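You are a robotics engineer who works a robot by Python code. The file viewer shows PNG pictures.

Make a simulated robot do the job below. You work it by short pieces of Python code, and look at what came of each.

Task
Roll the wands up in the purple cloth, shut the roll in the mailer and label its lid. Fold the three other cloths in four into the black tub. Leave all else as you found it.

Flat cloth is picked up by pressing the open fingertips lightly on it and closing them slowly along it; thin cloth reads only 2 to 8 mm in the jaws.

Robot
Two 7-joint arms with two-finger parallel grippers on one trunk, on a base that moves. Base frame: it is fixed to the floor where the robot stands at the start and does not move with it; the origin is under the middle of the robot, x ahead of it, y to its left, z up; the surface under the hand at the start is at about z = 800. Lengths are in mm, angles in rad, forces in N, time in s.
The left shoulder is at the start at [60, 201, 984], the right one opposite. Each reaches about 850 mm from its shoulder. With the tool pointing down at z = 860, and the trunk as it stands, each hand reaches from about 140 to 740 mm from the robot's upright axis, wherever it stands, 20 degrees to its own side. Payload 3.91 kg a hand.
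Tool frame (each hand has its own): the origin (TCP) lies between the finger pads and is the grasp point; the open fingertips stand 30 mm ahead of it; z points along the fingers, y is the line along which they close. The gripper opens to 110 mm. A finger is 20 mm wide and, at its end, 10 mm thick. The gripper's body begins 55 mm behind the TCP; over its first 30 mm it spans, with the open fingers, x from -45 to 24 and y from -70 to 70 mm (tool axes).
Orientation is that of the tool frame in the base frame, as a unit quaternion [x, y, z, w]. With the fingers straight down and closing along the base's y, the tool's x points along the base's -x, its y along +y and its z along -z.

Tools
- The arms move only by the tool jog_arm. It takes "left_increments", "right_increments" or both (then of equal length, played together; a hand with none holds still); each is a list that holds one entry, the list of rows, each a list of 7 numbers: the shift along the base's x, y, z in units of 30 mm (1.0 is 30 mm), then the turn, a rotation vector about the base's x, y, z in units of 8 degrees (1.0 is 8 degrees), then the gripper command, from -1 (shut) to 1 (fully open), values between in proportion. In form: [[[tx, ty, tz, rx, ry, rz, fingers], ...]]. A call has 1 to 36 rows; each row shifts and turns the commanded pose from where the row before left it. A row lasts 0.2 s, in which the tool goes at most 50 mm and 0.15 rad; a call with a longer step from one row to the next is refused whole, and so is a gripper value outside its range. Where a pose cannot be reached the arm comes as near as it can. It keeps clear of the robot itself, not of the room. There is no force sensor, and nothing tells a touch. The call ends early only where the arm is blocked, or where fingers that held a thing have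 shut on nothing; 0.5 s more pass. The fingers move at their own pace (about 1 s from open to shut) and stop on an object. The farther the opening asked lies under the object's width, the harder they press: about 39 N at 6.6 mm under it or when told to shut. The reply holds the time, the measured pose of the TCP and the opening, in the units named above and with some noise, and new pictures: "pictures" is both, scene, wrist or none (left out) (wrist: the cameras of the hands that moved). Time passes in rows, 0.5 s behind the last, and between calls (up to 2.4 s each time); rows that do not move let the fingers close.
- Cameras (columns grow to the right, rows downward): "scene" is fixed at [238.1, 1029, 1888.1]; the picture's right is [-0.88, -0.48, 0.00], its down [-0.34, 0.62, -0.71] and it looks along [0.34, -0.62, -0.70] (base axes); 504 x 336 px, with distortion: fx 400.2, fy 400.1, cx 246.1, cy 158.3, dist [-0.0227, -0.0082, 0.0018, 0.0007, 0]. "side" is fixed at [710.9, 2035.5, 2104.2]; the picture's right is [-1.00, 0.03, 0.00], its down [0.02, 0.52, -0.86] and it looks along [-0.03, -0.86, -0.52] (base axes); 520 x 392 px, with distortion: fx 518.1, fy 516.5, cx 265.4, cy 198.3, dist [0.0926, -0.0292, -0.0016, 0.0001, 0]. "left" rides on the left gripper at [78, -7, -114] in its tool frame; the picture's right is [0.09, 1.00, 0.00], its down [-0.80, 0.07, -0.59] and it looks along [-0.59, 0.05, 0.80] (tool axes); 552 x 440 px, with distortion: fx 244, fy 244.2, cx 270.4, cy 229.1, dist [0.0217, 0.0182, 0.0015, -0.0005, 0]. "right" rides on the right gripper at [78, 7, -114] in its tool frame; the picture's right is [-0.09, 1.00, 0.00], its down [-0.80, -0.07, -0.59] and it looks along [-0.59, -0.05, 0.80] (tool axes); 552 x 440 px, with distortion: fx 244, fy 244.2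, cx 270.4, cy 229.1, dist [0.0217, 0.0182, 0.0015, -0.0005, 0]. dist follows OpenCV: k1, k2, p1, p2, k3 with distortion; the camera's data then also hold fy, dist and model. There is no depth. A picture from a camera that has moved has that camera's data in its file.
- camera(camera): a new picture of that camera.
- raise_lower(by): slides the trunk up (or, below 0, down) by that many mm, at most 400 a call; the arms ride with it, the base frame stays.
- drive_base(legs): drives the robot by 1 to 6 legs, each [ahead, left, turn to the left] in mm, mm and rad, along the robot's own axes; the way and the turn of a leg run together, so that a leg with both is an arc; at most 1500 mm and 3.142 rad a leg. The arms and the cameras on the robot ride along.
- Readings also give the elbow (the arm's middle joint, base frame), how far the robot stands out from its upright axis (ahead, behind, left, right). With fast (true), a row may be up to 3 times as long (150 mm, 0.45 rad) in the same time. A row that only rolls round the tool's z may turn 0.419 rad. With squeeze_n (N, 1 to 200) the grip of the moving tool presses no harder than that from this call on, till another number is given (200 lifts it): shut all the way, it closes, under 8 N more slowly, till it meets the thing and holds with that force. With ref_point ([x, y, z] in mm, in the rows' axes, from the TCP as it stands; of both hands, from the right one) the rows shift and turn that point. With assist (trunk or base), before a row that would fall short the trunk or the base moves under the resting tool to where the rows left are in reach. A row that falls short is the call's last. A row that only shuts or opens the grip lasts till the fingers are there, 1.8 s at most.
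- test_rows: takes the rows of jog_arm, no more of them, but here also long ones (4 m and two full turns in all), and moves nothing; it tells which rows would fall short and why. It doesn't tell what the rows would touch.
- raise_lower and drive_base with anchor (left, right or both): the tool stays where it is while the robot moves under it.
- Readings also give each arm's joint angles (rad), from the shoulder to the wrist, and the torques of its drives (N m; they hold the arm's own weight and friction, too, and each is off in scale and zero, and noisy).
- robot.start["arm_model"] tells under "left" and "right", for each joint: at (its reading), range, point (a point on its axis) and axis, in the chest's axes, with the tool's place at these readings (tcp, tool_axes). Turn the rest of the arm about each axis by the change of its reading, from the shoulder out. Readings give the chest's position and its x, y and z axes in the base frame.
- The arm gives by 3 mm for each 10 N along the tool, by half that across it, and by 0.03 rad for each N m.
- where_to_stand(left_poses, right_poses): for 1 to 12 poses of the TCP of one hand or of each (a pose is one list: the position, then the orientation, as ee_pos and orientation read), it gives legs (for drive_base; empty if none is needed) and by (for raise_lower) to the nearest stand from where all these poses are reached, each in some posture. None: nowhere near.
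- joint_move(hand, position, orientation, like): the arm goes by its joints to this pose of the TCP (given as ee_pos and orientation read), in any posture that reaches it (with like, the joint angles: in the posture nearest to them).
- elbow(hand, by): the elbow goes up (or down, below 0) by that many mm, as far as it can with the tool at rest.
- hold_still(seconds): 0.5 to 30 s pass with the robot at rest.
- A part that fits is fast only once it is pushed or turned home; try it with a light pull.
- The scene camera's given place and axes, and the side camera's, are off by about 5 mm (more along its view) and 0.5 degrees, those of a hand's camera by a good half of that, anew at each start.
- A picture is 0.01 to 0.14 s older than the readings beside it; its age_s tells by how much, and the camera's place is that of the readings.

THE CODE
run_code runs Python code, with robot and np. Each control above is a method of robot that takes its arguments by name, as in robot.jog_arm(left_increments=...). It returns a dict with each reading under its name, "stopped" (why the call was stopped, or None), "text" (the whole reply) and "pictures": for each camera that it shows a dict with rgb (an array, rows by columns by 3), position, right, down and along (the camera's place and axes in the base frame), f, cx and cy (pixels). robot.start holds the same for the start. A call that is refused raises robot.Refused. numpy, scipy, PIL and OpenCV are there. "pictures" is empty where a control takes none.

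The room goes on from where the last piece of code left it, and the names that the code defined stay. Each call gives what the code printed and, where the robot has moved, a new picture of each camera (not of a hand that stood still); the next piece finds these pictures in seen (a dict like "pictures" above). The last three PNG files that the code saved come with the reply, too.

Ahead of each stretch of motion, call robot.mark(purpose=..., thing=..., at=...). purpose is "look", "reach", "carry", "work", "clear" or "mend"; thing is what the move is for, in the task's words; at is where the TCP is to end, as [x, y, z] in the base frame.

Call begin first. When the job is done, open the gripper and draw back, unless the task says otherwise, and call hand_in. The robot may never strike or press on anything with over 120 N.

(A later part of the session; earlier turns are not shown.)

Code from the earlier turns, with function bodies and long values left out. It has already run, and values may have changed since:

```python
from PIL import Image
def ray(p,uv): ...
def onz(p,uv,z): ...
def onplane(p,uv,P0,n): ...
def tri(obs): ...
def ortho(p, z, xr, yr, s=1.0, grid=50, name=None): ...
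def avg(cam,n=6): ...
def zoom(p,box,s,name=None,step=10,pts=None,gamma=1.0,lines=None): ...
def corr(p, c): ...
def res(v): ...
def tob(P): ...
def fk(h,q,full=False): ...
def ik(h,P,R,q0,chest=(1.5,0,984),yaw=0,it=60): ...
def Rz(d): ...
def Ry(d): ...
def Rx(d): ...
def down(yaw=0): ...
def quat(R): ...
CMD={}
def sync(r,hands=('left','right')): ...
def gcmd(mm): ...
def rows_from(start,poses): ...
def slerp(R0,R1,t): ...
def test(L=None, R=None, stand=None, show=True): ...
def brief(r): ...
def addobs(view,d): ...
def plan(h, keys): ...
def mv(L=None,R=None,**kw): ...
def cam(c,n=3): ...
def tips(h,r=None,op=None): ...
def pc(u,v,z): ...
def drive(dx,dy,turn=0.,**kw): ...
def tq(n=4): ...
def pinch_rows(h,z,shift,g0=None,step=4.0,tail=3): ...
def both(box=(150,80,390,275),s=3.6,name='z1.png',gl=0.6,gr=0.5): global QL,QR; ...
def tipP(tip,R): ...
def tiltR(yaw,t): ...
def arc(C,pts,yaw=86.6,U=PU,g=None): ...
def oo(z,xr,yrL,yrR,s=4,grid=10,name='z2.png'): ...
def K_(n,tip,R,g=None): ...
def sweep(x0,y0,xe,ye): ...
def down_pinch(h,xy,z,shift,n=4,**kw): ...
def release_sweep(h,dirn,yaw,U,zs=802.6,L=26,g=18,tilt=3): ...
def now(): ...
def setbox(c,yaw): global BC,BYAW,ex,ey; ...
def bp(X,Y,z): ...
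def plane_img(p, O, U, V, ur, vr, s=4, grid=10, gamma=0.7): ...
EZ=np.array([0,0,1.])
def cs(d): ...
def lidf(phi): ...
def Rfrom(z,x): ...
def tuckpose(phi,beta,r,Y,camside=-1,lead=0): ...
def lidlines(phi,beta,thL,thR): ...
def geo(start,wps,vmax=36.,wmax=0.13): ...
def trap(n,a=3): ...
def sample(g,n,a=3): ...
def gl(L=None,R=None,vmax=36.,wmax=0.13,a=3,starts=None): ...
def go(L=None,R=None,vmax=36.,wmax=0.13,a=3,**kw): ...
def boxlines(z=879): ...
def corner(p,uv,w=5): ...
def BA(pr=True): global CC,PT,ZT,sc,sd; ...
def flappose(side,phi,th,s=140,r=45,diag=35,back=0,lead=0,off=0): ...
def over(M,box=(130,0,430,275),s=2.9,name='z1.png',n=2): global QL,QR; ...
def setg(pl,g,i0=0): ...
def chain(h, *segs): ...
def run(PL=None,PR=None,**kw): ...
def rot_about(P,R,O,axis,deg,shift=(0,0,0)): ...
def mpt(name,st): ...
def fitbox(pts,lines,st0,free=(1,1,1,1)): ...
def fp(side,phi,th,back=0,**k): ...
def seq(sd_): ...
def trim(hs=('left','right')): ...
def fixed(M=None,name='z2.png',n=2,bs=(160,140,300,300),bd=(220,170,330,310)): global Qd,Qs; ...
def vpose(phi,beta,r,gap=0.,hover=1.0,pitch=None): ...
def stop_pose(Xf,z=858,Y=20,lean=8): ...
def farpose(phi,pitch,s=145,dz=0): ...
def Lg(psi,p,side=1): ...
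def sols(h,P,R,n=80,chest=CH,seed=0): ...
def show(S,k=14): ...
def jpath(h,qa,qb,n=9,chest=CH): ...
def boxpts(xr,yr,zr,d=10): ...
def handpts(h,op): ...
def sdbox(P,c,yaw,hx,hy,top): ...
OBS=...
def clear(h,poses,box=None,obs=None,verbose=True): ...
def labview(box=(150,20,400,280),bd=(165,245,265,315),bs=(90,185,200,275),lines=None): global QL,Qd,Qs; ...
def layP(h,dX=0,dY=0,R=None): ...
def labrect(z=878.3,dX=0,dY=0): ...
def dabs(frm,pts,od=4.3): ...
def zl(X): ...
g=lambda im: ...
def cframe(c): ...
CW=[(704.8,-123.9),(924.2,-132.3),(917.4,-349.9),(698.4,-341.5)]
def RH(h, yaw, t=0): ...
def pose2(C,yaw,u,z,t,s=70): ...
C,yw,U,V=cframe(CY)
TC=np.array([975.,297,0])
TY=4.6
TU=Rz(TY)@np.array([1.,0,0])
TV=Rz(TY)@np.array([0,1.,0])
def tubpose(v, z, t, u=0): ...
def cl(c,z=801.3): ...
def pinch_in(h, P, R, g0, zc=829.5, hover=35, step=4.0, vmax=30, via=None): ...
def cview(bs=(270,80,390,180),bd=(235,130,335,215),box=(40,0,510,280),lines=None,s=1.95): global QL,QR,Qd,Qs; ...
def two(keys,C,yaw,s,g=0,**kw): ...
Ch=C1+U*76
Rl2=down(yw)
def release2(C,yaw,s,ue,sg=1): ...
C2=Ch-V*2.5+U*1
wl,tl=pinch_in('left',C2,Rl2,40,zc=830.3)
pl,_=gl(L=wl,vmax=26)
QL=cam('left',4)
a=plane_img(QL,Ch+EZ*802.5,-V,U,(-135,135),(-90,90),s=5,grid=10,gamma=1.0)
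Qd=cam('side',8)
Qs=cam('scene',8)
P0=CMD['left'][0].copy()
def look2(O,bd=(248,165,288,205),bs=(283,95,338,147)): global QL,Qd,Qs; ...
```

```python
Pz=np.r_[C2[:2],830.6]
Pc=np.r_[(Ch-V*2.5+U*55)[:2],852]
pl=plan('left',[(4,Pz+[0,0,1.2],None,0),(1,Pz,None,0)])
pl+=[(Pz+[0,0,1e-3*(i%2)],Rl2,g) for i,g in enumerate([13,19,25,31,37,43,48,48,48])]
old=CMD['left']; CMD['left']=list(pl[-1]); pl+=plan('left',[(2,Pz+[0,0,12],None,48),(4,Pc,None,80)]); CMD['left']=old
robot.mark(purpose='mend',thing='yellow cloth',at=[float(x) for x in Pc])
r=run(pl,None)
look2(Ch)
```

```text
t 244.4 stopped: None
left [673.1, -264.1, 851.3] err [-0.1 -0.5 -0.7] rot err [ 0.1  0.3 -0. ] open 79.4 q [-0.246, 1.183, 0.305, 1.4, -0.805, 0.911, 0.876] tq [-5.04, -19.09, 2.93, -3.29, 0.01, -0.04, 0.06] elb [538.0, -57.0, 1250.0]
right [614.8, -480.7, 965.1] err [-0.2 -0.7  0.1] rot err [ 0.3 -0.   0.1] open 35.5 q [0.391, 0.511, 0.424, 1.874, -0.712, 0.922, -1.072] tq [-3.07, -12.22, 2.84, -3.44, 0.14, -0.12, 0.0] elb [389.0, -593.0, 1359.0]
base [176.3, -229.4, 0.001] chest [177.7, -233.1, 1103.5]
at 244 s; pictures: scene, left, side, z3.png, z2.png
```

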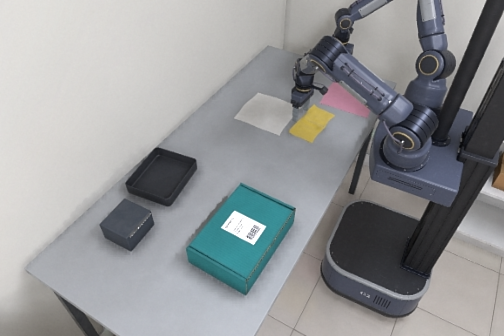

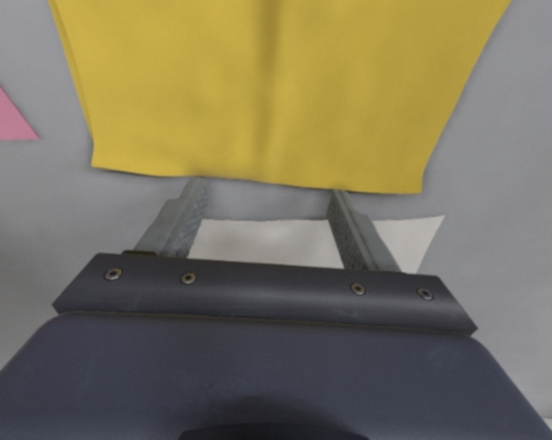

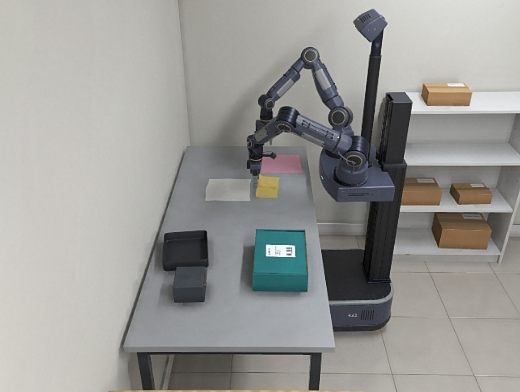

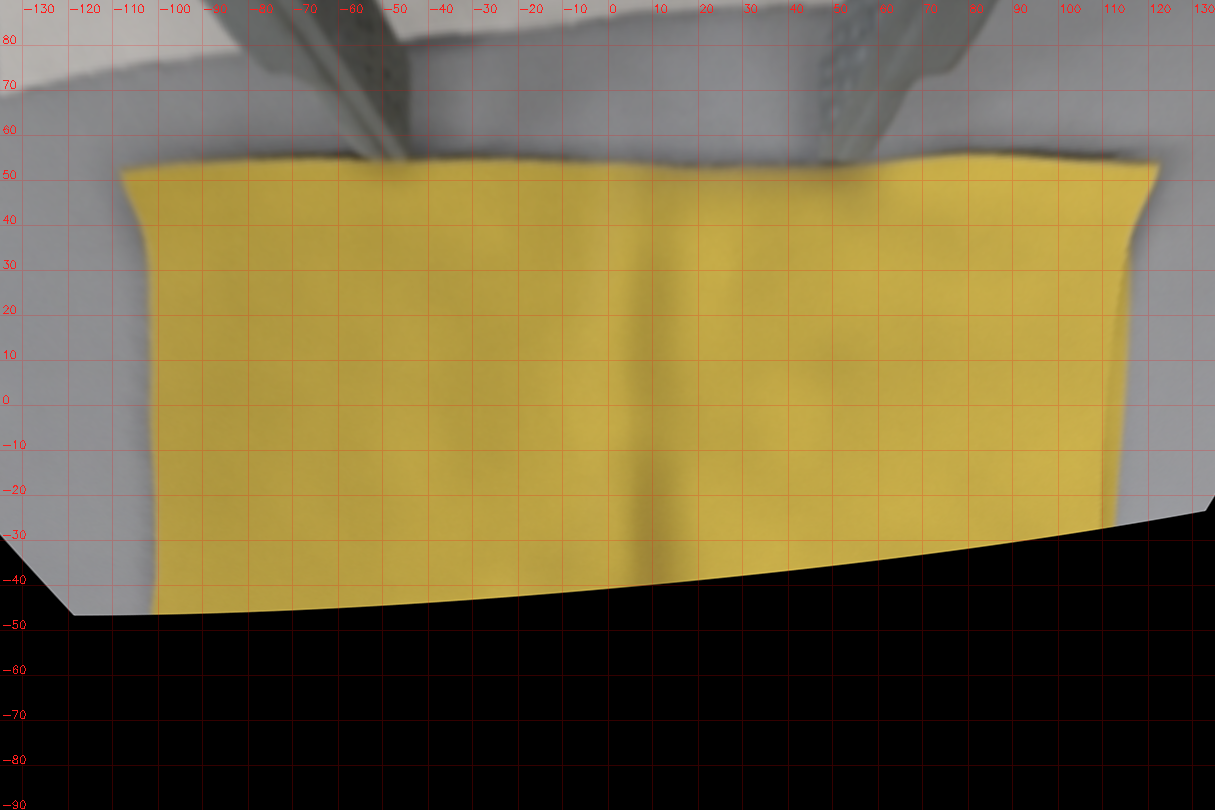

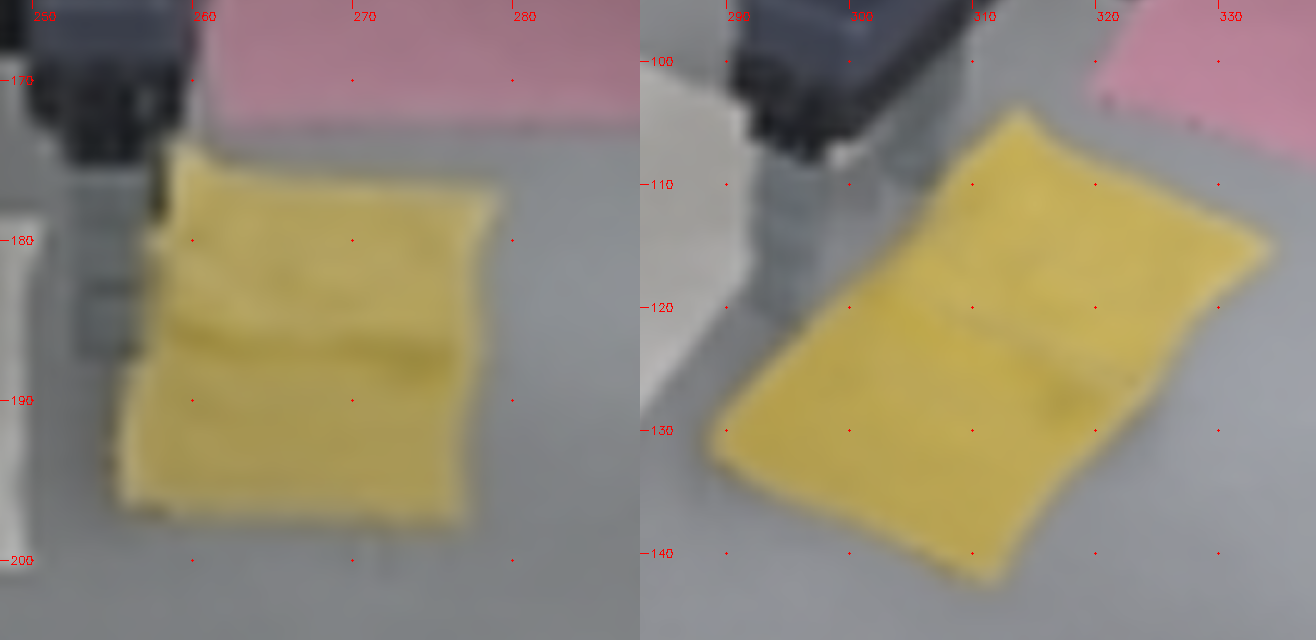

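```python
Pc=np.r_[(Ch-V*6+U*51.5)[:2],830.3]
pl=plan('left',[(3,Pc+[0,0,3],None,80),(2,Pc,None,80)])
pl+=[(Pc+[0,0,1e-3*(i%2)],Rl2,g) for i,g in enumerate([74,68,62,56,50,44,38,32,28,28])]
robot.mark(purpose='work',thing='yellow cloth',at=[float(x) for x in Pc])
r=run(pl,None)
look2(Ch); zoom(QL,(0,0,552,280),2.6,'z1.png',step=20)
```

```text
t 250.3 stopped: None
left [669.5, -267.2, 831.9] err [ 0.2 -0.6  1.6] rot err [-0.1  0.  -0. ] open 29.0 q [-0.253, 1.22, 0.283, 1.401, -0.819, 0.864, 0.894] tq [-4.72, -15.82, 2.72, -2.95, 0.14, -0.05, 0.03] elb [542.0, -64.0, 1240.0]
right [614.8, -480.8, 965.2] err [-0.2 -0.8  0.2] rot err [ 0.3 -0.   0.1] open 35.5 q [0.391, 0.511, 0.424, 1.874, -0.712, 0.922, -1.072] tq [-3.29, -11.91, 2.89, -3.48, 0.12, -0.12, 0.04] elb [389.0, -593.0, 1359.0]
base [176.3, -229.4, 0.001] chest [177.5, -233.1, 1103.5]
at 250 s; pictures: scene, left, side, z3.png, z2.png, z1.png
```

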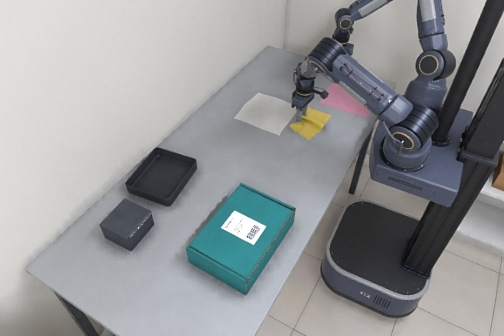

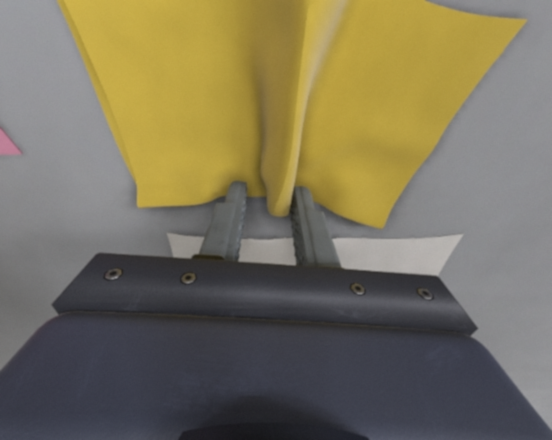

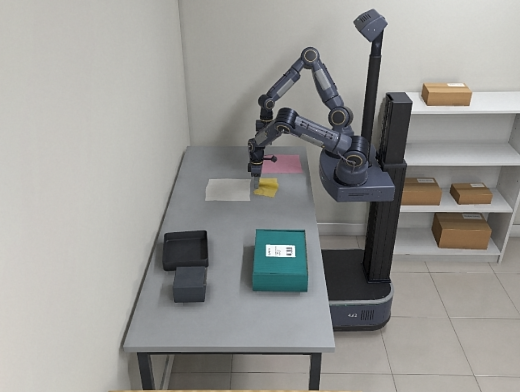

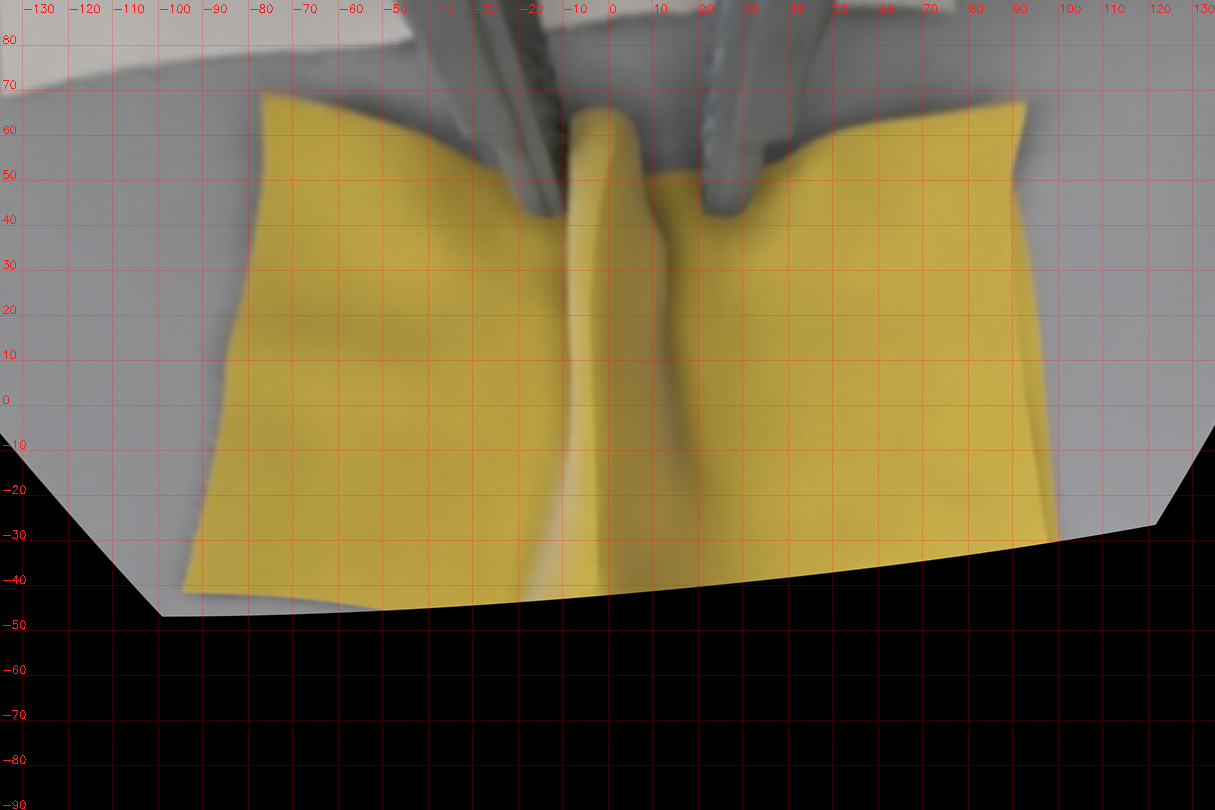

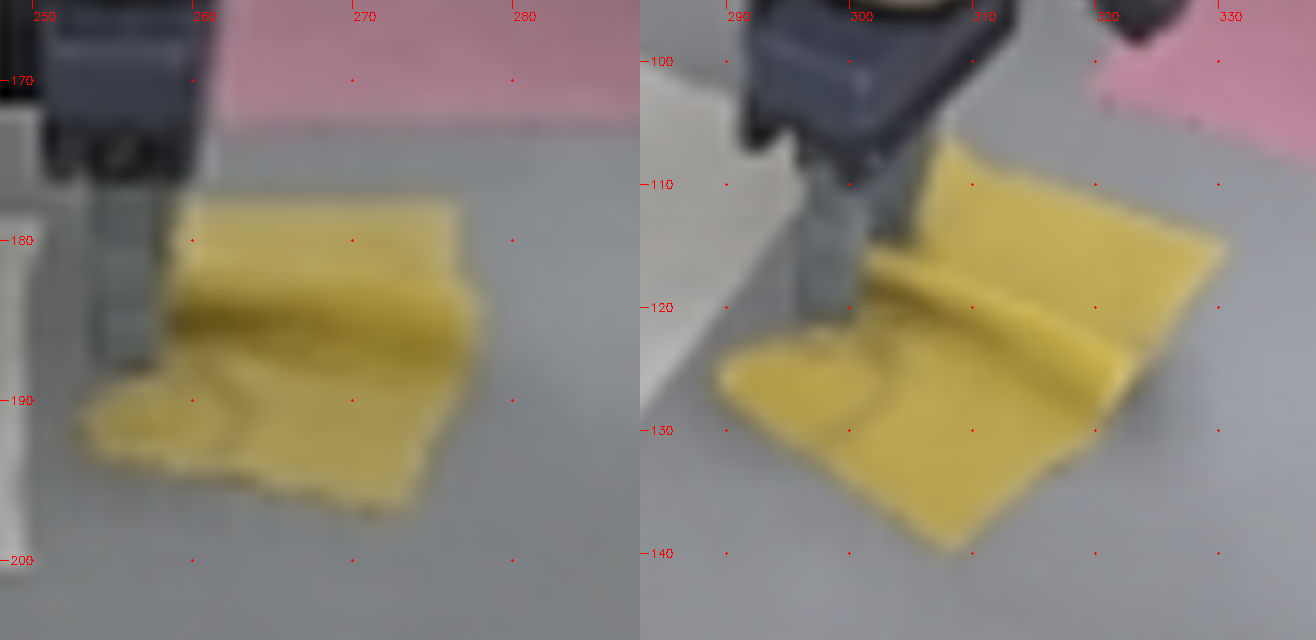

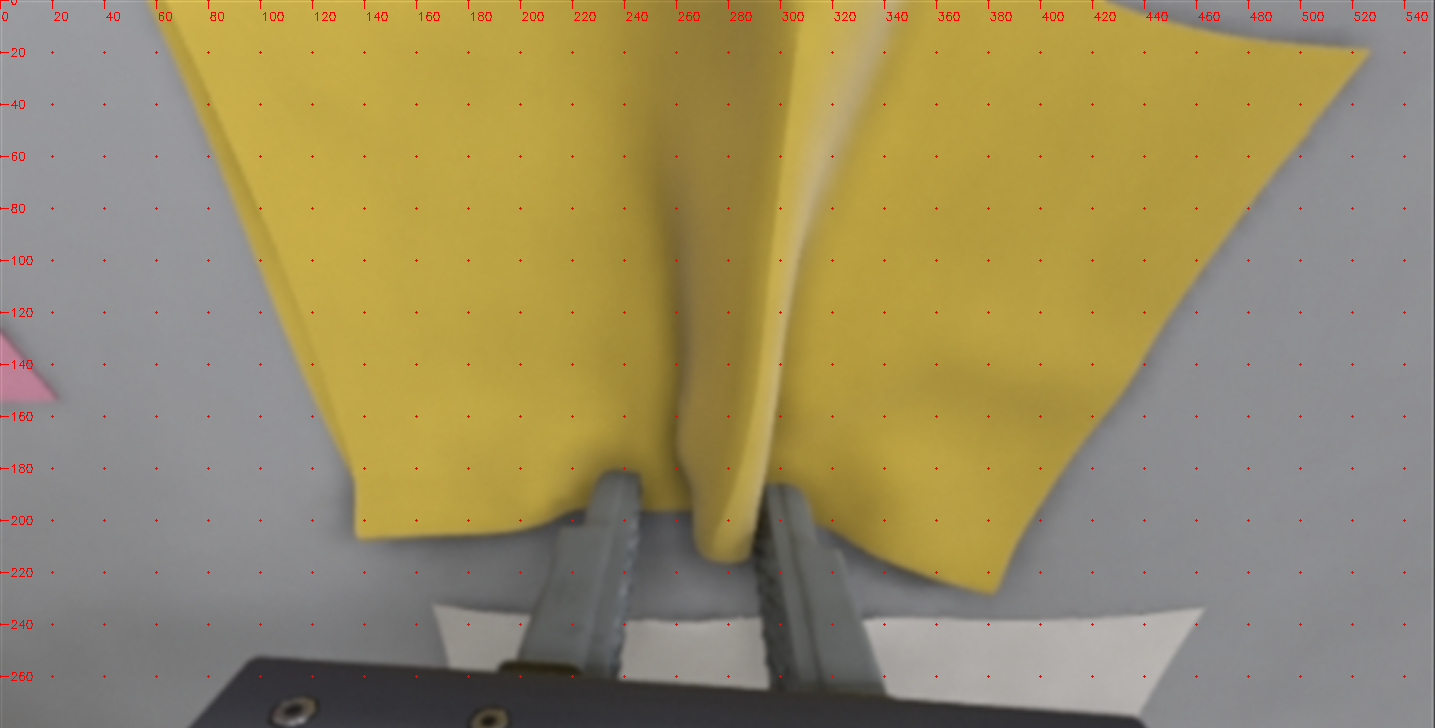

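```python
Pm=np.r_[(Ch-V*3.5+U*2)[:2],833.0]
P0=CMD['left'][0].copy()
pl=plan('left',[(2,P0+[0,0,8],None,38),(3,Pm+U*14+[0,0,9],None,40),(2,Pm+[0,0,1],None,38)])
pl+=[(Pm+[0,0,1e-3*(i%2)],Rl2,g) for i,g in enumerate([32,26,20,15,10,5,0,0,0])]
robot.mark(purpose='reach',thing='yellow cloth',at=[float(x) for x in Pm])
r=run(pl,None,squeeze_n=25)
look2(Ch); zoom(QL,(0,0,552,280),2.6,'z1.png',step=20)
```

```text
t 254.9 stopped: None
left [620.7, -258.5, 832.6] err [ 0.2 -0.3 -0.4] rot err [0.  0.1 0.1] open 2.6 q [-0.283, 1.143, 0.253, 1.609, -0.862, 0.759, 1.026] tq [-4.27, -16.77, 2.24, -2.73, -0.05, -0.12, 0.06] elb [530.0, -62.0, 1265.0]
right [614.8, -480.8, 965.1] err [-0.2 -0.8  0.1] rot err [ 0.3 -0.   0.1] open 35.5 q [0.391, 0.511, 0.424, 1.874, -0.712, 0.922, -1.072] tq [-3.34, -12.25, 2.68, -3.51, 0.1, -0.13, 0.03] elb [389.0, -593.0, 1359.0]
base [176.3, -229.4, 0.001] chest [177.5, -233.1, 1103.5]
at 255 s; pictures: scene, left, side, z3.png, z2.png, z1.png
```

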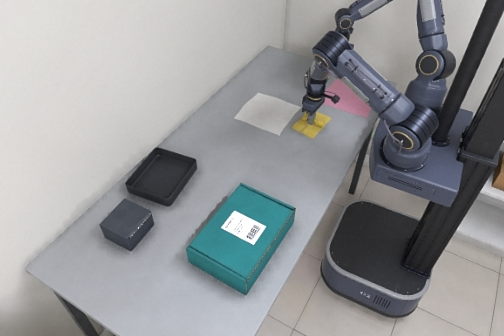

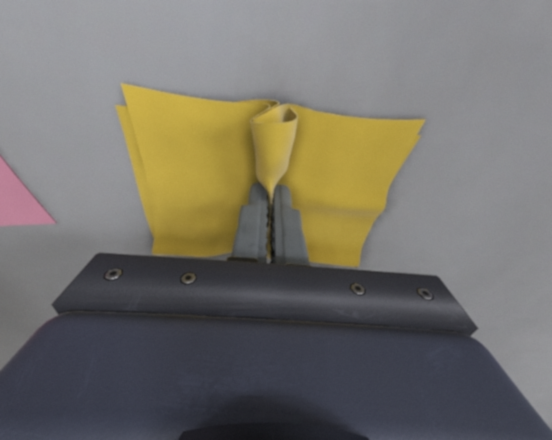

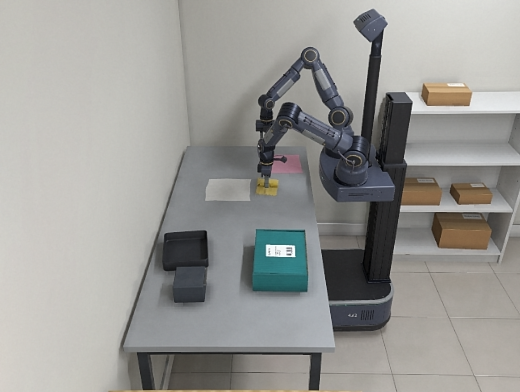

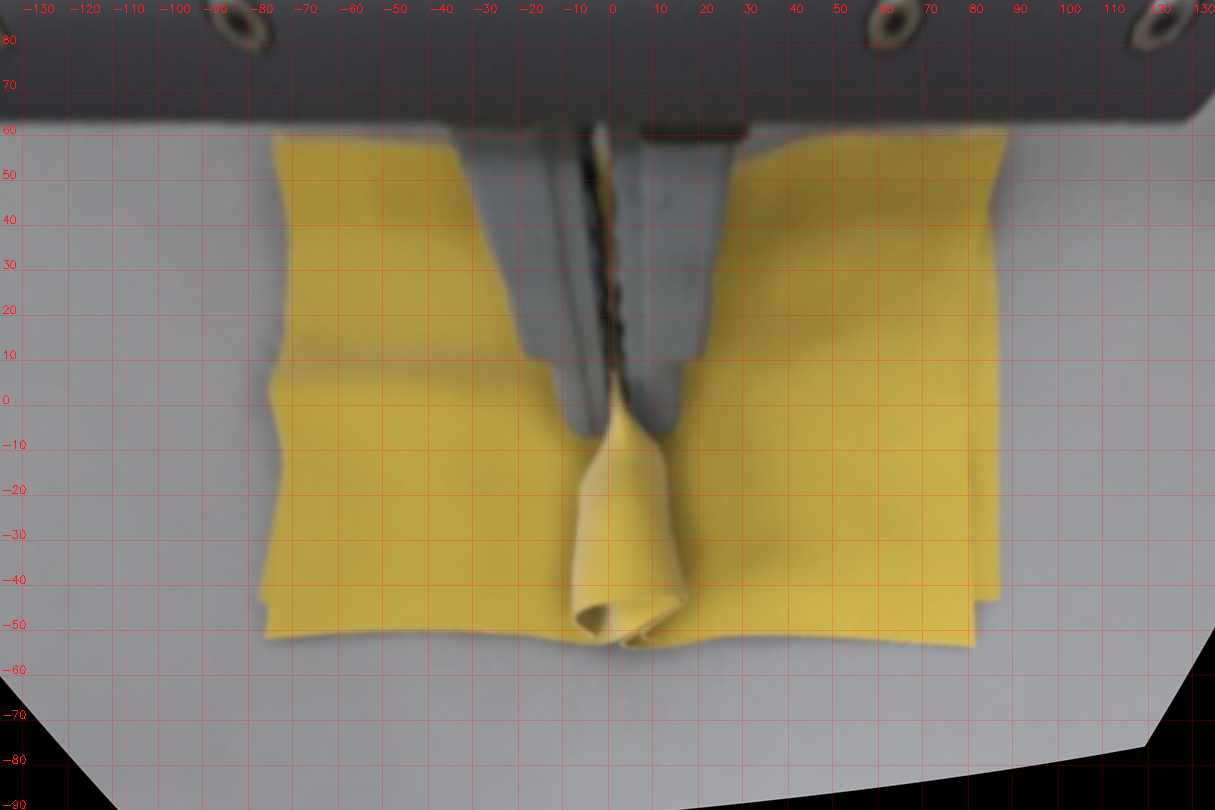

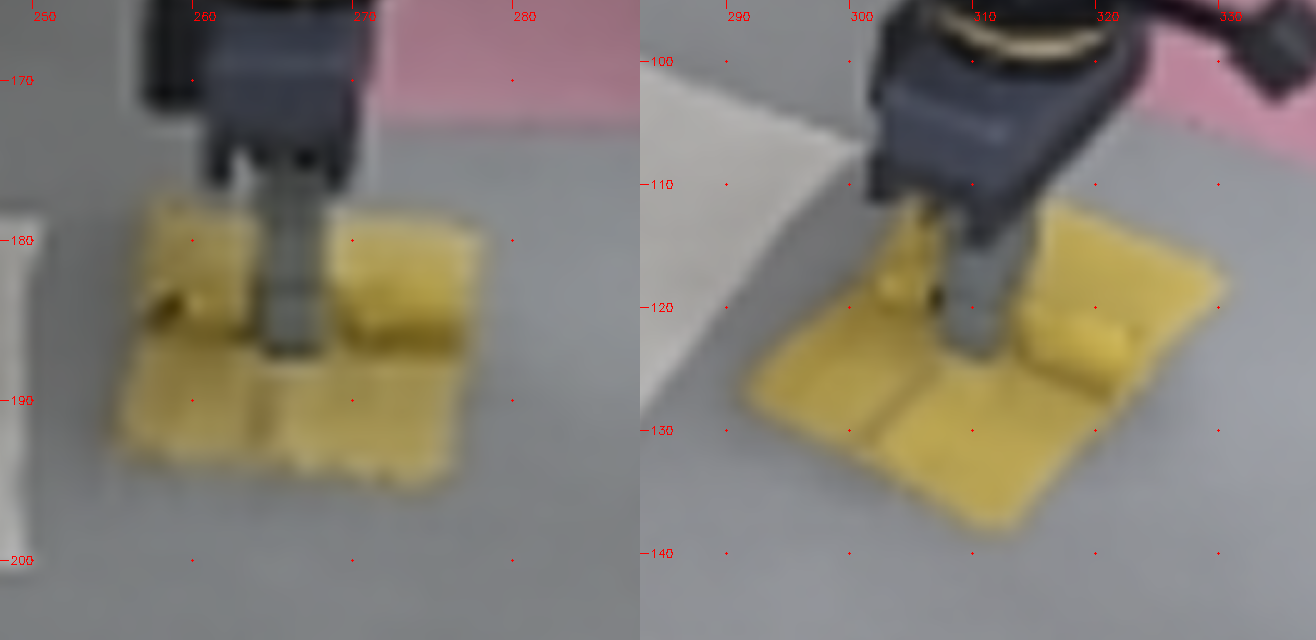

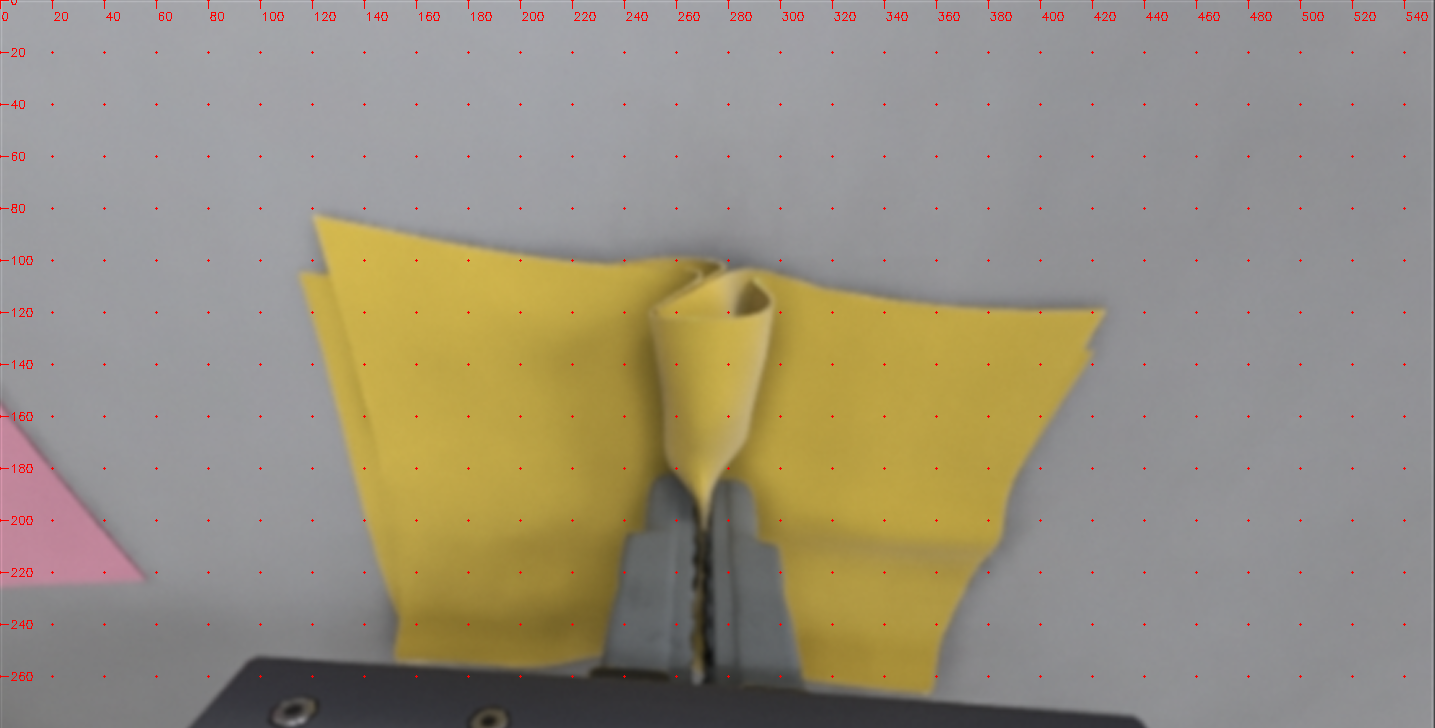

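```python
P0=CMD['left'][0].copy()
robot.mark(purpose='work',thing='yellow cloth',at=[float(x) for x in P0+[10,15,150]])
r=go(L=[(P0+[0,0,95],Rl2,0),(P0+[10,15,150],down(yw+4),0)],vmax=20)
cview(bs=(260,60,380,160),bd=(225,125,325,210))
```

```text
t 257.5 stopped: None
left [630.4, -243.6, 983.0] err [-0.1 -0.4  0. ] rot err [ 0.   0.  -0.1] open 2.6 q [-0.269, 0.838, 0.386, 1.592, -0.672, 1.068, 0.932] tq [-4.32, -15.79, 2.88, -4.12, 0.0, -0.04, 0.08] elb [477.0, -15.0, 1339.0]
right [614.8, -480.6, 965.1] err [-0.2 -0.6  0.1] rot err [ 0.3 -0.   0.1] open 35.5 q [0.391, 0.513, 0.424, 1.874, -0.712, 0.922, -1.072] tq [-3.33, -12.39, 2.76, -3.46, 0.11, -0.15, 0.04] elb [390.0, -593.0, 1359.0]
base [176.3, -229.4, 0.001] chest [177.5, -232.9, 1103.5]
at 258 s; pictures: scene, left, side, z1.png, z2.png
```

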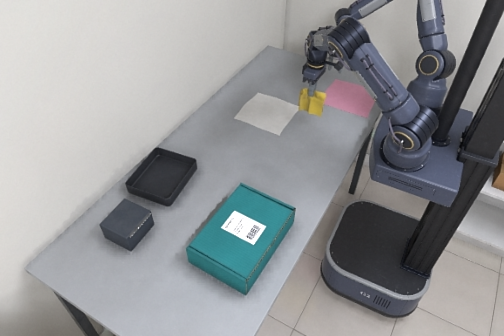

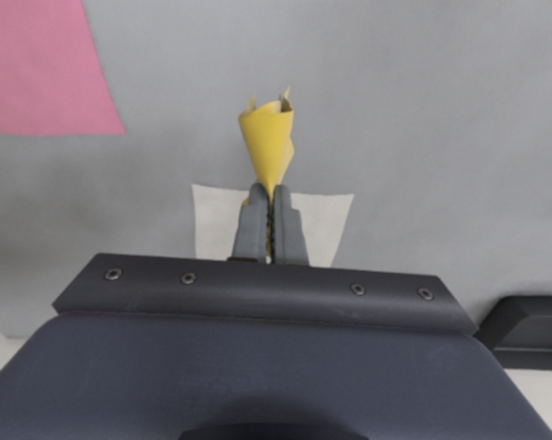

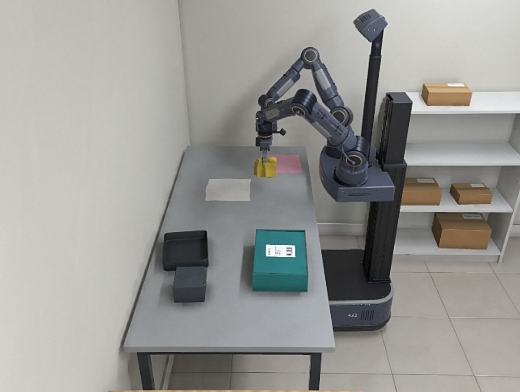

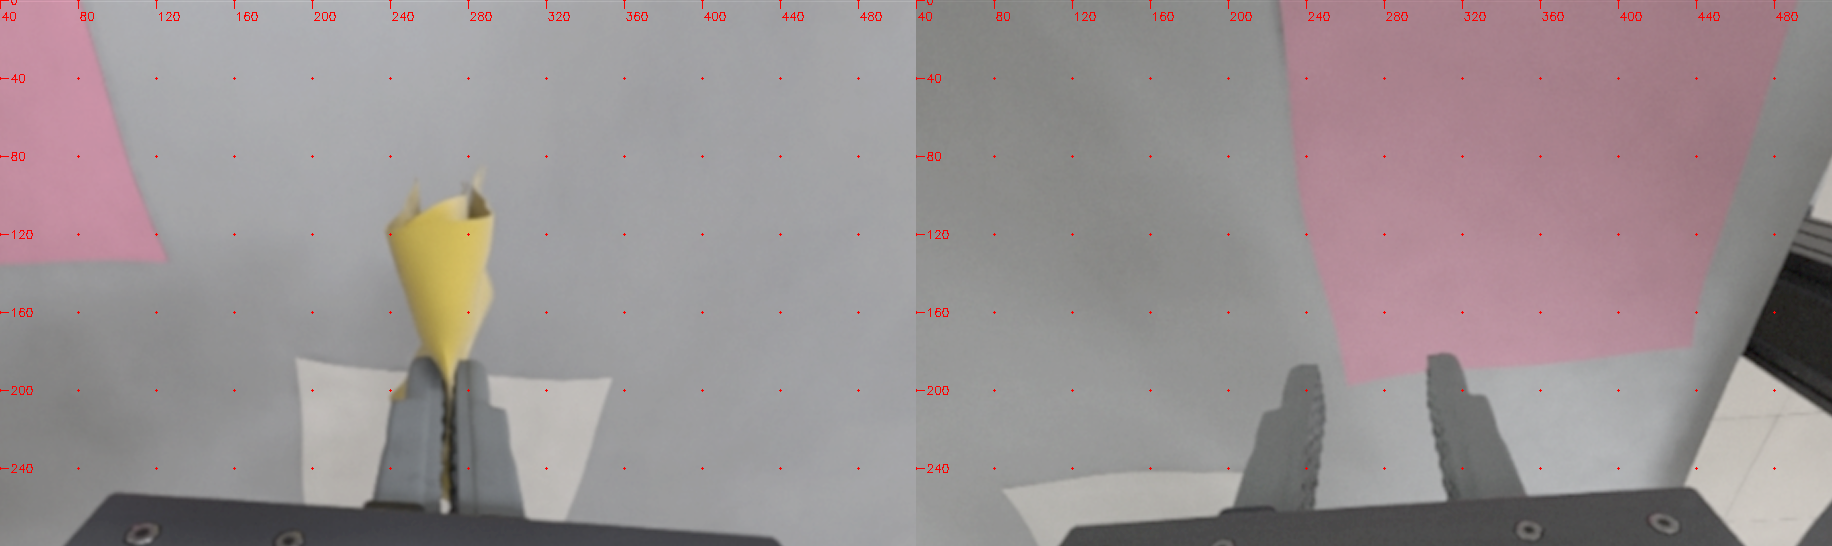

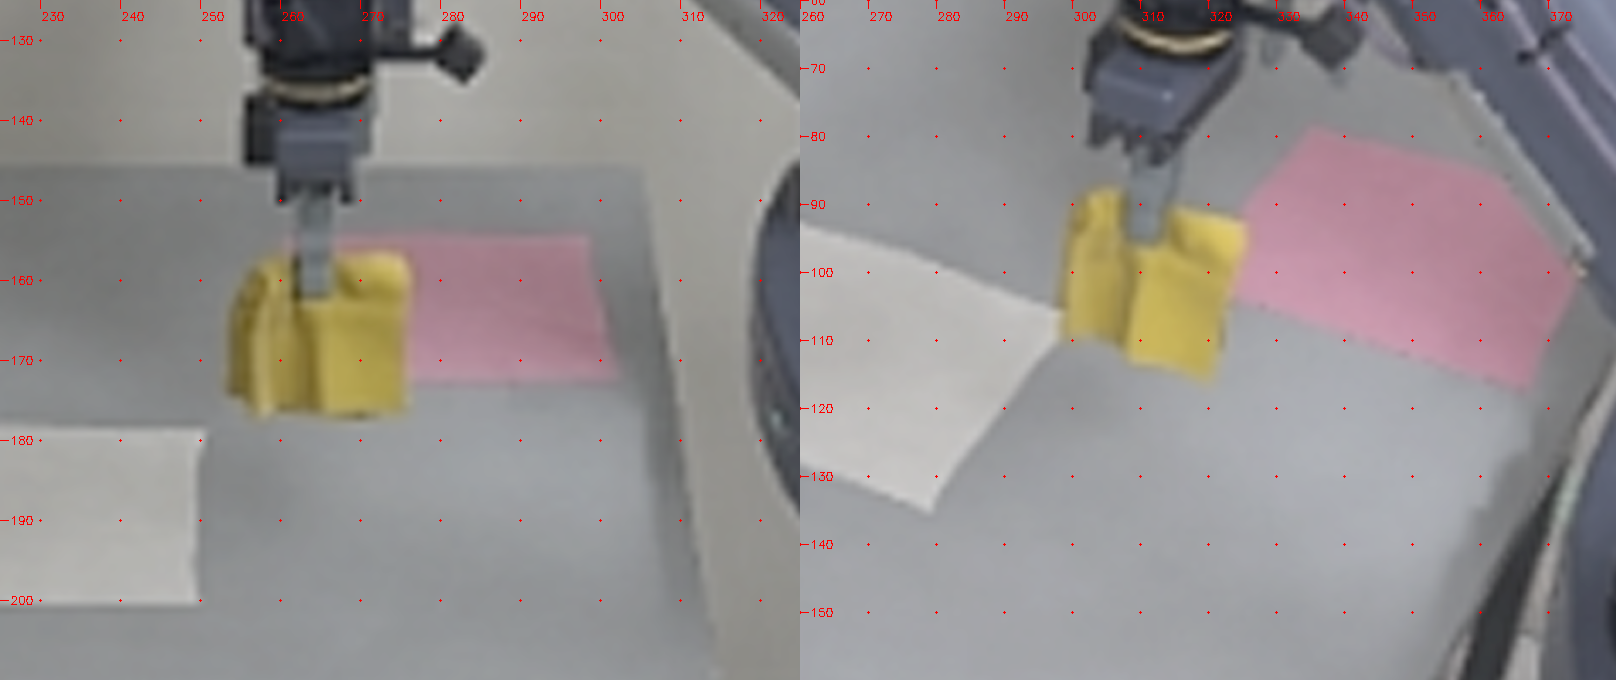

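```python
base=np.array([176.3,-229.4,0])
Cw,ww,Uw,Vw=cframe(CW); print(Cw,ww)
for st in((320,-25),(305,-25)):
    off=np.array([st[0],st[1],0])-base
    test(L=[tubpose(*a) for a in[(40,955,5),(40,885,12),(0,865,28),(-42,812,38)]],stand=off)
    for tl_ in(40,):
        ks=[pose2(Cw,ww,u,z,t,64) for u,z,t in[(0,880,0),(0,800,0),(10,915,0),(-40,871,-20),(-105,810,-tl_),(-140,807,0)]]
        test(L=[k['left'] for k in ks],R=[k['right'] for k in ks],stand=off)
```

```text
[ 811.2 -236.9    0. ] -1.965933142548792
every row is in reach
every row is in reach
every row is in reach
every row is in reach
at 258 s; pictures: scene, side
```

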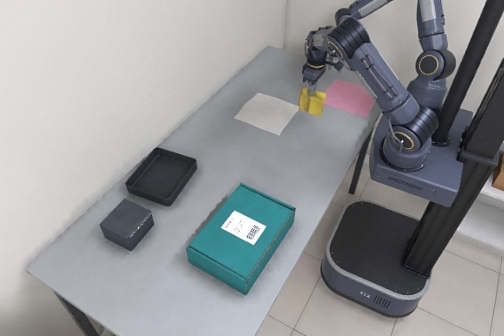

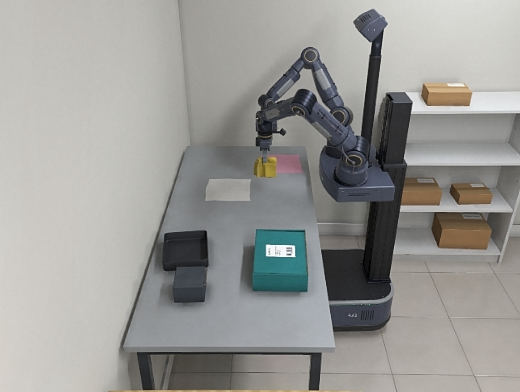

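```python
robot.mark(purpose='carry',thing='yellow cloth',at=[float(x) for x in tubpose(66,945,6)[0]])
r=drive(315-176.3,-30+229.4)
P0=CMD['left'][0].copy(); Pt,Rt=tubpose(66,942,6)
pl,_=gl(L=[((P0+Pt)/2+[0,0,6],slerp(CMD['left'][1],Rt,.5),0),(Pt,Rt,0)],vmax=34,a=4)
print(len(pl))
r=run(pl,None)
def tublines(z=845):
    o=lambda a,b,z:[TC+TU*x*a+TV*y*b+EZ*z for x,y in[(1,1),(1,-1),(-1,-1),(-1,1),(1,1)]]
    return [o(88,102,z),o(84,98,z),o(83,97,803)]
def tview(lines=None):
    global QL,Qd,Qs
    QL=cam('left',3); Qd=cam('side',4); Qs=cam('scene',4)
    zoom(QL,(0,0,552,290),2.6,'z1.png',step=20,gamma=0.7,lines=lines)
    Image.fromarray(np.hstack([zoom(Qd,(150,200,230,280),8.5,gamma=0.7,lines=lines),zoom(Qs,(115,120,215,215),680/95,gamma=0.7,lines=lines)])).save('z2.png')
tview(tublines())
```

```text
t 260.1 stopped: None
left [771.5, -40.9, 982.6] err [0. 0. 0.] rot err [0. 0. 0.] open 2.6 q [-0.269, 0.838, 0.386, 1.592, -0.674, 1.068, 0.932] tq [-4.13, -15.62, 3.18, -4.17, 0.06, -0.08, 0.03] elb [618.0, 188.0, 1339.0]
right [755.6, -277.4, 965.4] err [0. 0. 0.] rot err [0. 0. 0.] open 35.5 q [0.387, 0.513, 0.424, 1.873, -0.712, 0.927, -1.07] tq [-3.13, -11.93, 2.81, -3.43, 0.09, -0.09, 0.05] elb [530.0, -390.0, 1359.0]
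base [315.9, -29.1, 0.0] chest [318.7, -29.4, 1103.5]
18
t 264.4 stopped: None
left [969.8, 360.4, 971.4] err [-0.2  0.7 -0.4] rot err [-0.1 -0.1 -0.2] open 2.6 q [0.286, 1.08, 0.237, 0.613, -0.665, 1.414, -0.012] tq [-5.68, -22.25, 1.58, -5.25, -0.11, -0.15, 0.06] elb [662.0, 307.0, 1225.0]
right [755.2, -276.8, 965.7] err [-0.4  0.6  0.3] rot err [0. 0. 0.] open 35.5 q [0.387, 0.511, 0.424, 1.874, -0.712, 0.925, -1.07] tq [-3.15, -12.01, 2.77, -3.61, 0.12, -0.11, 0.05] elb [530.0, -390.0, 1359.0]
base [315.8, -29.2, 0.0] chest [318.8, -28.7, 1103.5]
at 265 s; pictures: scene, right, left, side, z1.png, z2.png
```

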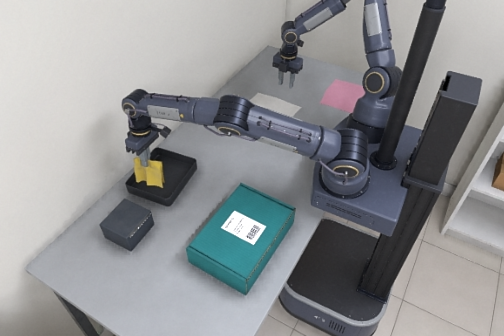

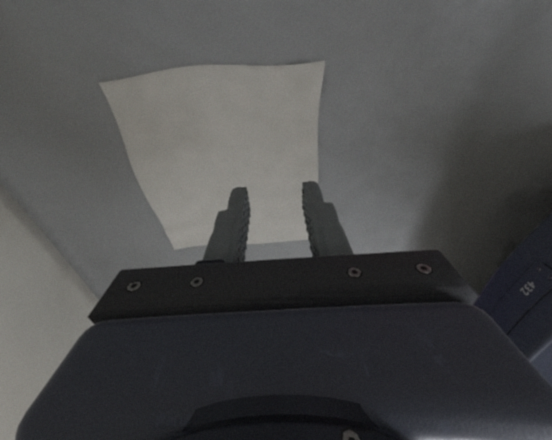

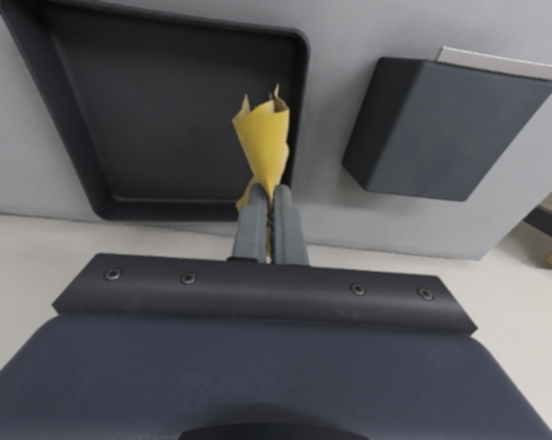

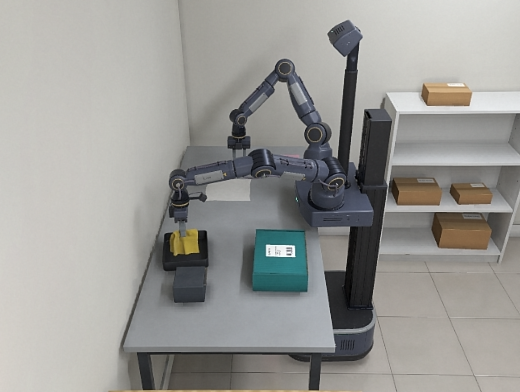

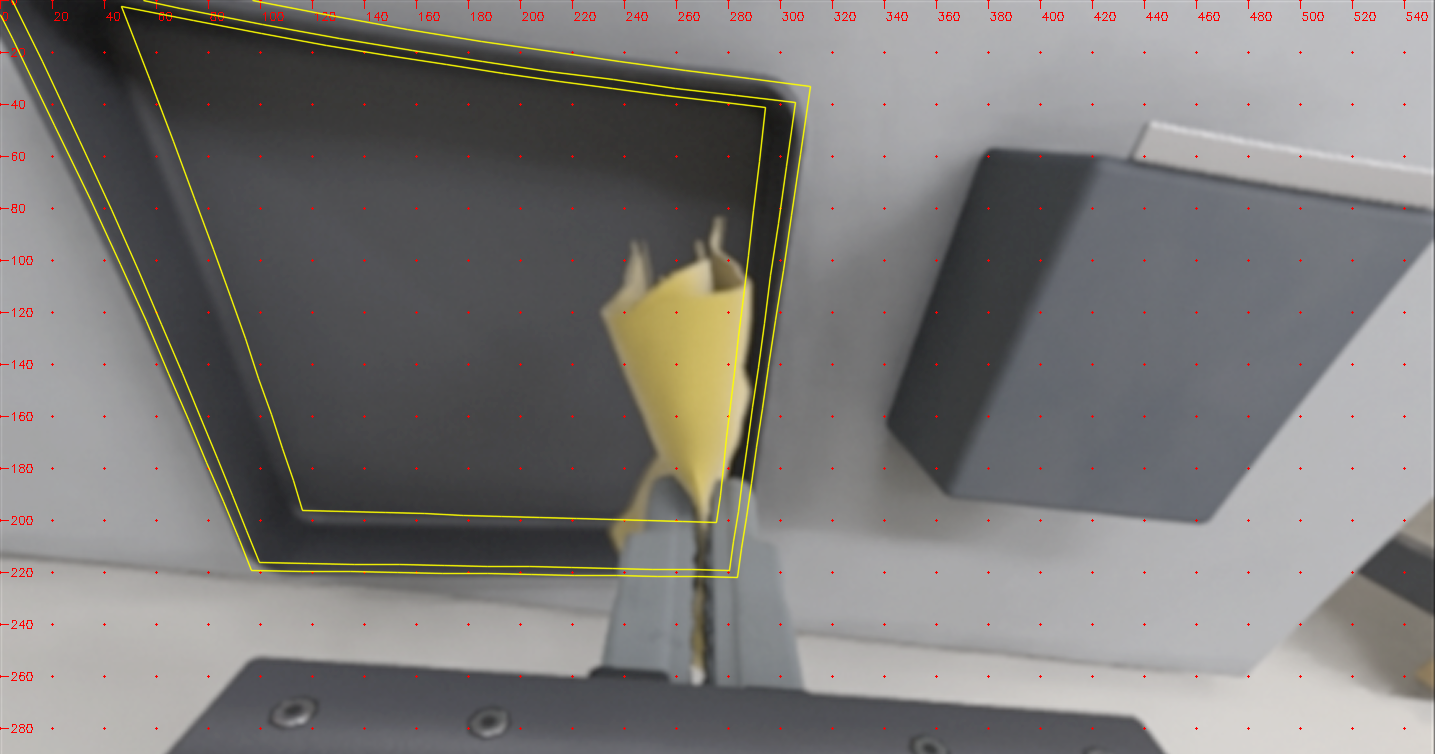

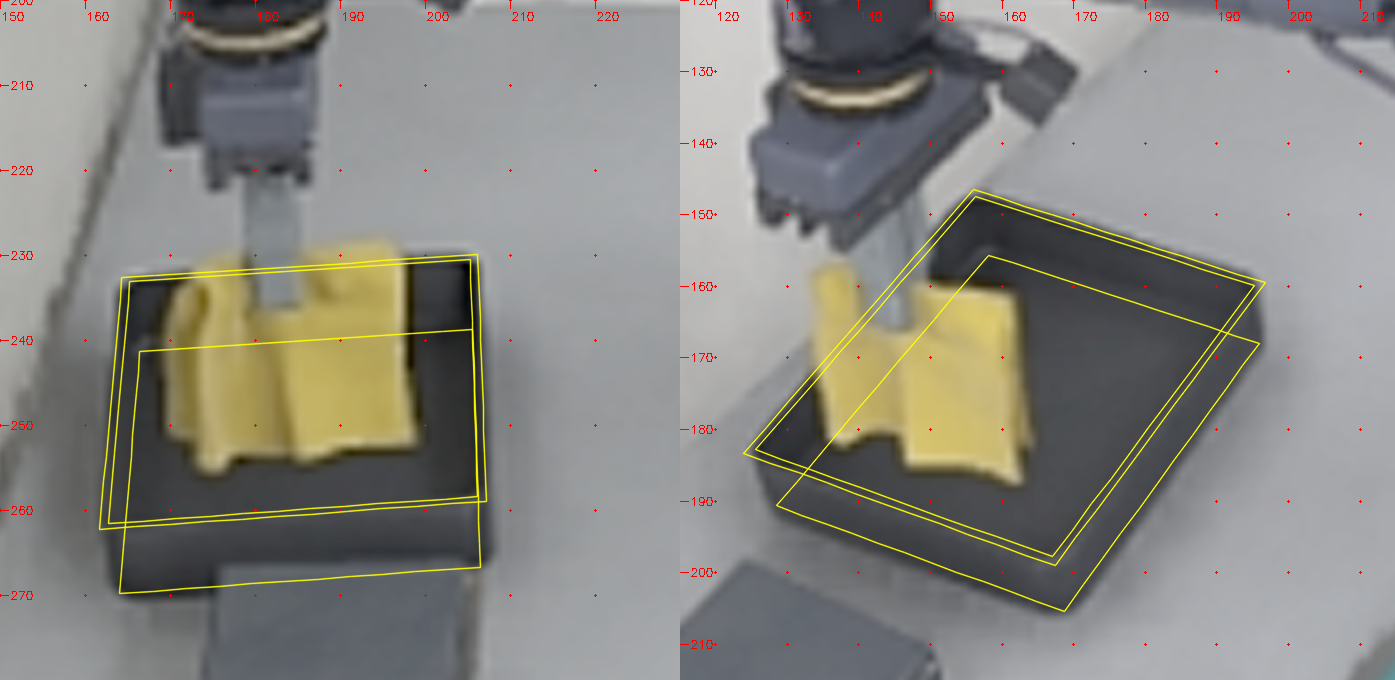

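```python
def tot(P): d=np.array(P)-TC; return np.array([d@TU,d@TV,P[2]]).round(1)
for nme,o in {'lead near':[(QL,(244,93)),(Qs,(164,181.8))],'trail near':[(QL,(276.3,84)),(Qs,(162.7,187.5)),(Qd,(199,252.2))],'trail far':[(Qd,(175,255.5)),(Qs,(137,182))],'lead far':[(Qd,(169.7,251.3)),(QL,(237,213))],'trail mid':[(Qd,(185.5,254.3)),(Qs,(146.5,185))]}.items():
    X,e=tri(o); print(nme,tot(X),e)
for nm,(a,b,hx,hy) in {'wallF':(86,0,2,102),'wallN':(-86,0,2,102),'wallL':(0,100,88,2),'wallR':(0,-100,88,2)}.items():
    OBS[nm]=((TC+TU*a+TV*b)[:2],TY,hx,hy,845)
OBS['tub']=(TC[:2],TY,88,102,804)
KL=[(66,900,10),(60,880,15),(28,860,25),(-10,834,34),(-34,814,38)]
pl,_=gl(L=[tubpose(*a)+(0,) for a in KL],vmax=15,wmax=0.08); print(len(pl))
clear('left',pl+[tubpose(*a[:3])+(a[3],) for a in[(-34,819,37,15),(-46,817,24,15),(-57,812,10,15),(-66,812,0,15)]]);
```

```text
lead near [-46.4  51.3 860.5] [0.53, 0.11]
trail near [-56.3  76.1 861.4] [1.88, 0.06, 0.28]
trail far [ 35.3  92.4 865.4] [0.08, 0.09]
lead far [ 62.2  47.9 858.7] [1.21, 4.47]
trail mid [ -5.3  94.  869.3] [0.04, 0.05]
16
left {('tub', 'tip'): (3.8, 15), ('table', 'tip'): (7.8, 15), ('wallR', 'tip'): (14.5, 19), ('tub', 'finger'): (14.7, 15), ('table', 'finger'): (18.7, 15), ('wallR', 'finger'): (6.5, 19), ('wallR', 'body'): (18.9, 15)}
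at 265 s; pictures: none, as the robot has not moved
```

```python
KL=[(61,905,11),(56,886,15),(38,881,20),(16,870,26),(-4,855,31),(-22,836,35),(-36,814,38)]
pl,_=gl(L=[tubpose(*a)+(0,) for a in KL],vmax=14,wmax=0.08); print(len(pl))
clear('left',pl)
robot.mark(purpose='carry',thing='yellow cloth',at=[float(x) for x in pl[-1][0]])
r=run(pl,None)
tview()
```

```text
17
left {('tub', 'tip'): (3.8, 16), ('table', 'tip'): (7.8, 16), ('tub', 'finger'): (14.7, 16), ('table', 'finger'): (18.7, 16), ('wallR', 'finger'): (12.1, 16), ('wallR', 'body'): (20.4, 16)}
t 268.9 stopped: None
left [980.1, 242.7, 837.5] err [ 0.7 -0.  -0.1] rot err [ 0.1 -0.   0.1] open 2.6 q [-0.04, 1.478, -0.044, 0.583, -0.995, 1.37, 0.494] tq [-6.2, -21.39, 0.34, -5.63, -0.4, 0.45, -0.04] elb [712.0, 171.0, 1138.0]
right [755.2, -277.5, 965.5] err [-0.4 -0.1  0.1] rot err [0. 0. 0.] open 35.5 q [0.387, 0.511, 0.424, 1.874, -0.712, 0.925, -1.07] tq [-3.36, -11.89, 3.0, -3.53, 0.13, -0.11, 0.04] elb [530.0, -390.0, 1359.0]
base [315.8, -29.2, 0.0] chest [319.0, -29.4, 1103.5]
at 269 s; pictures: scene, left, side, z1.png, z2.png
```

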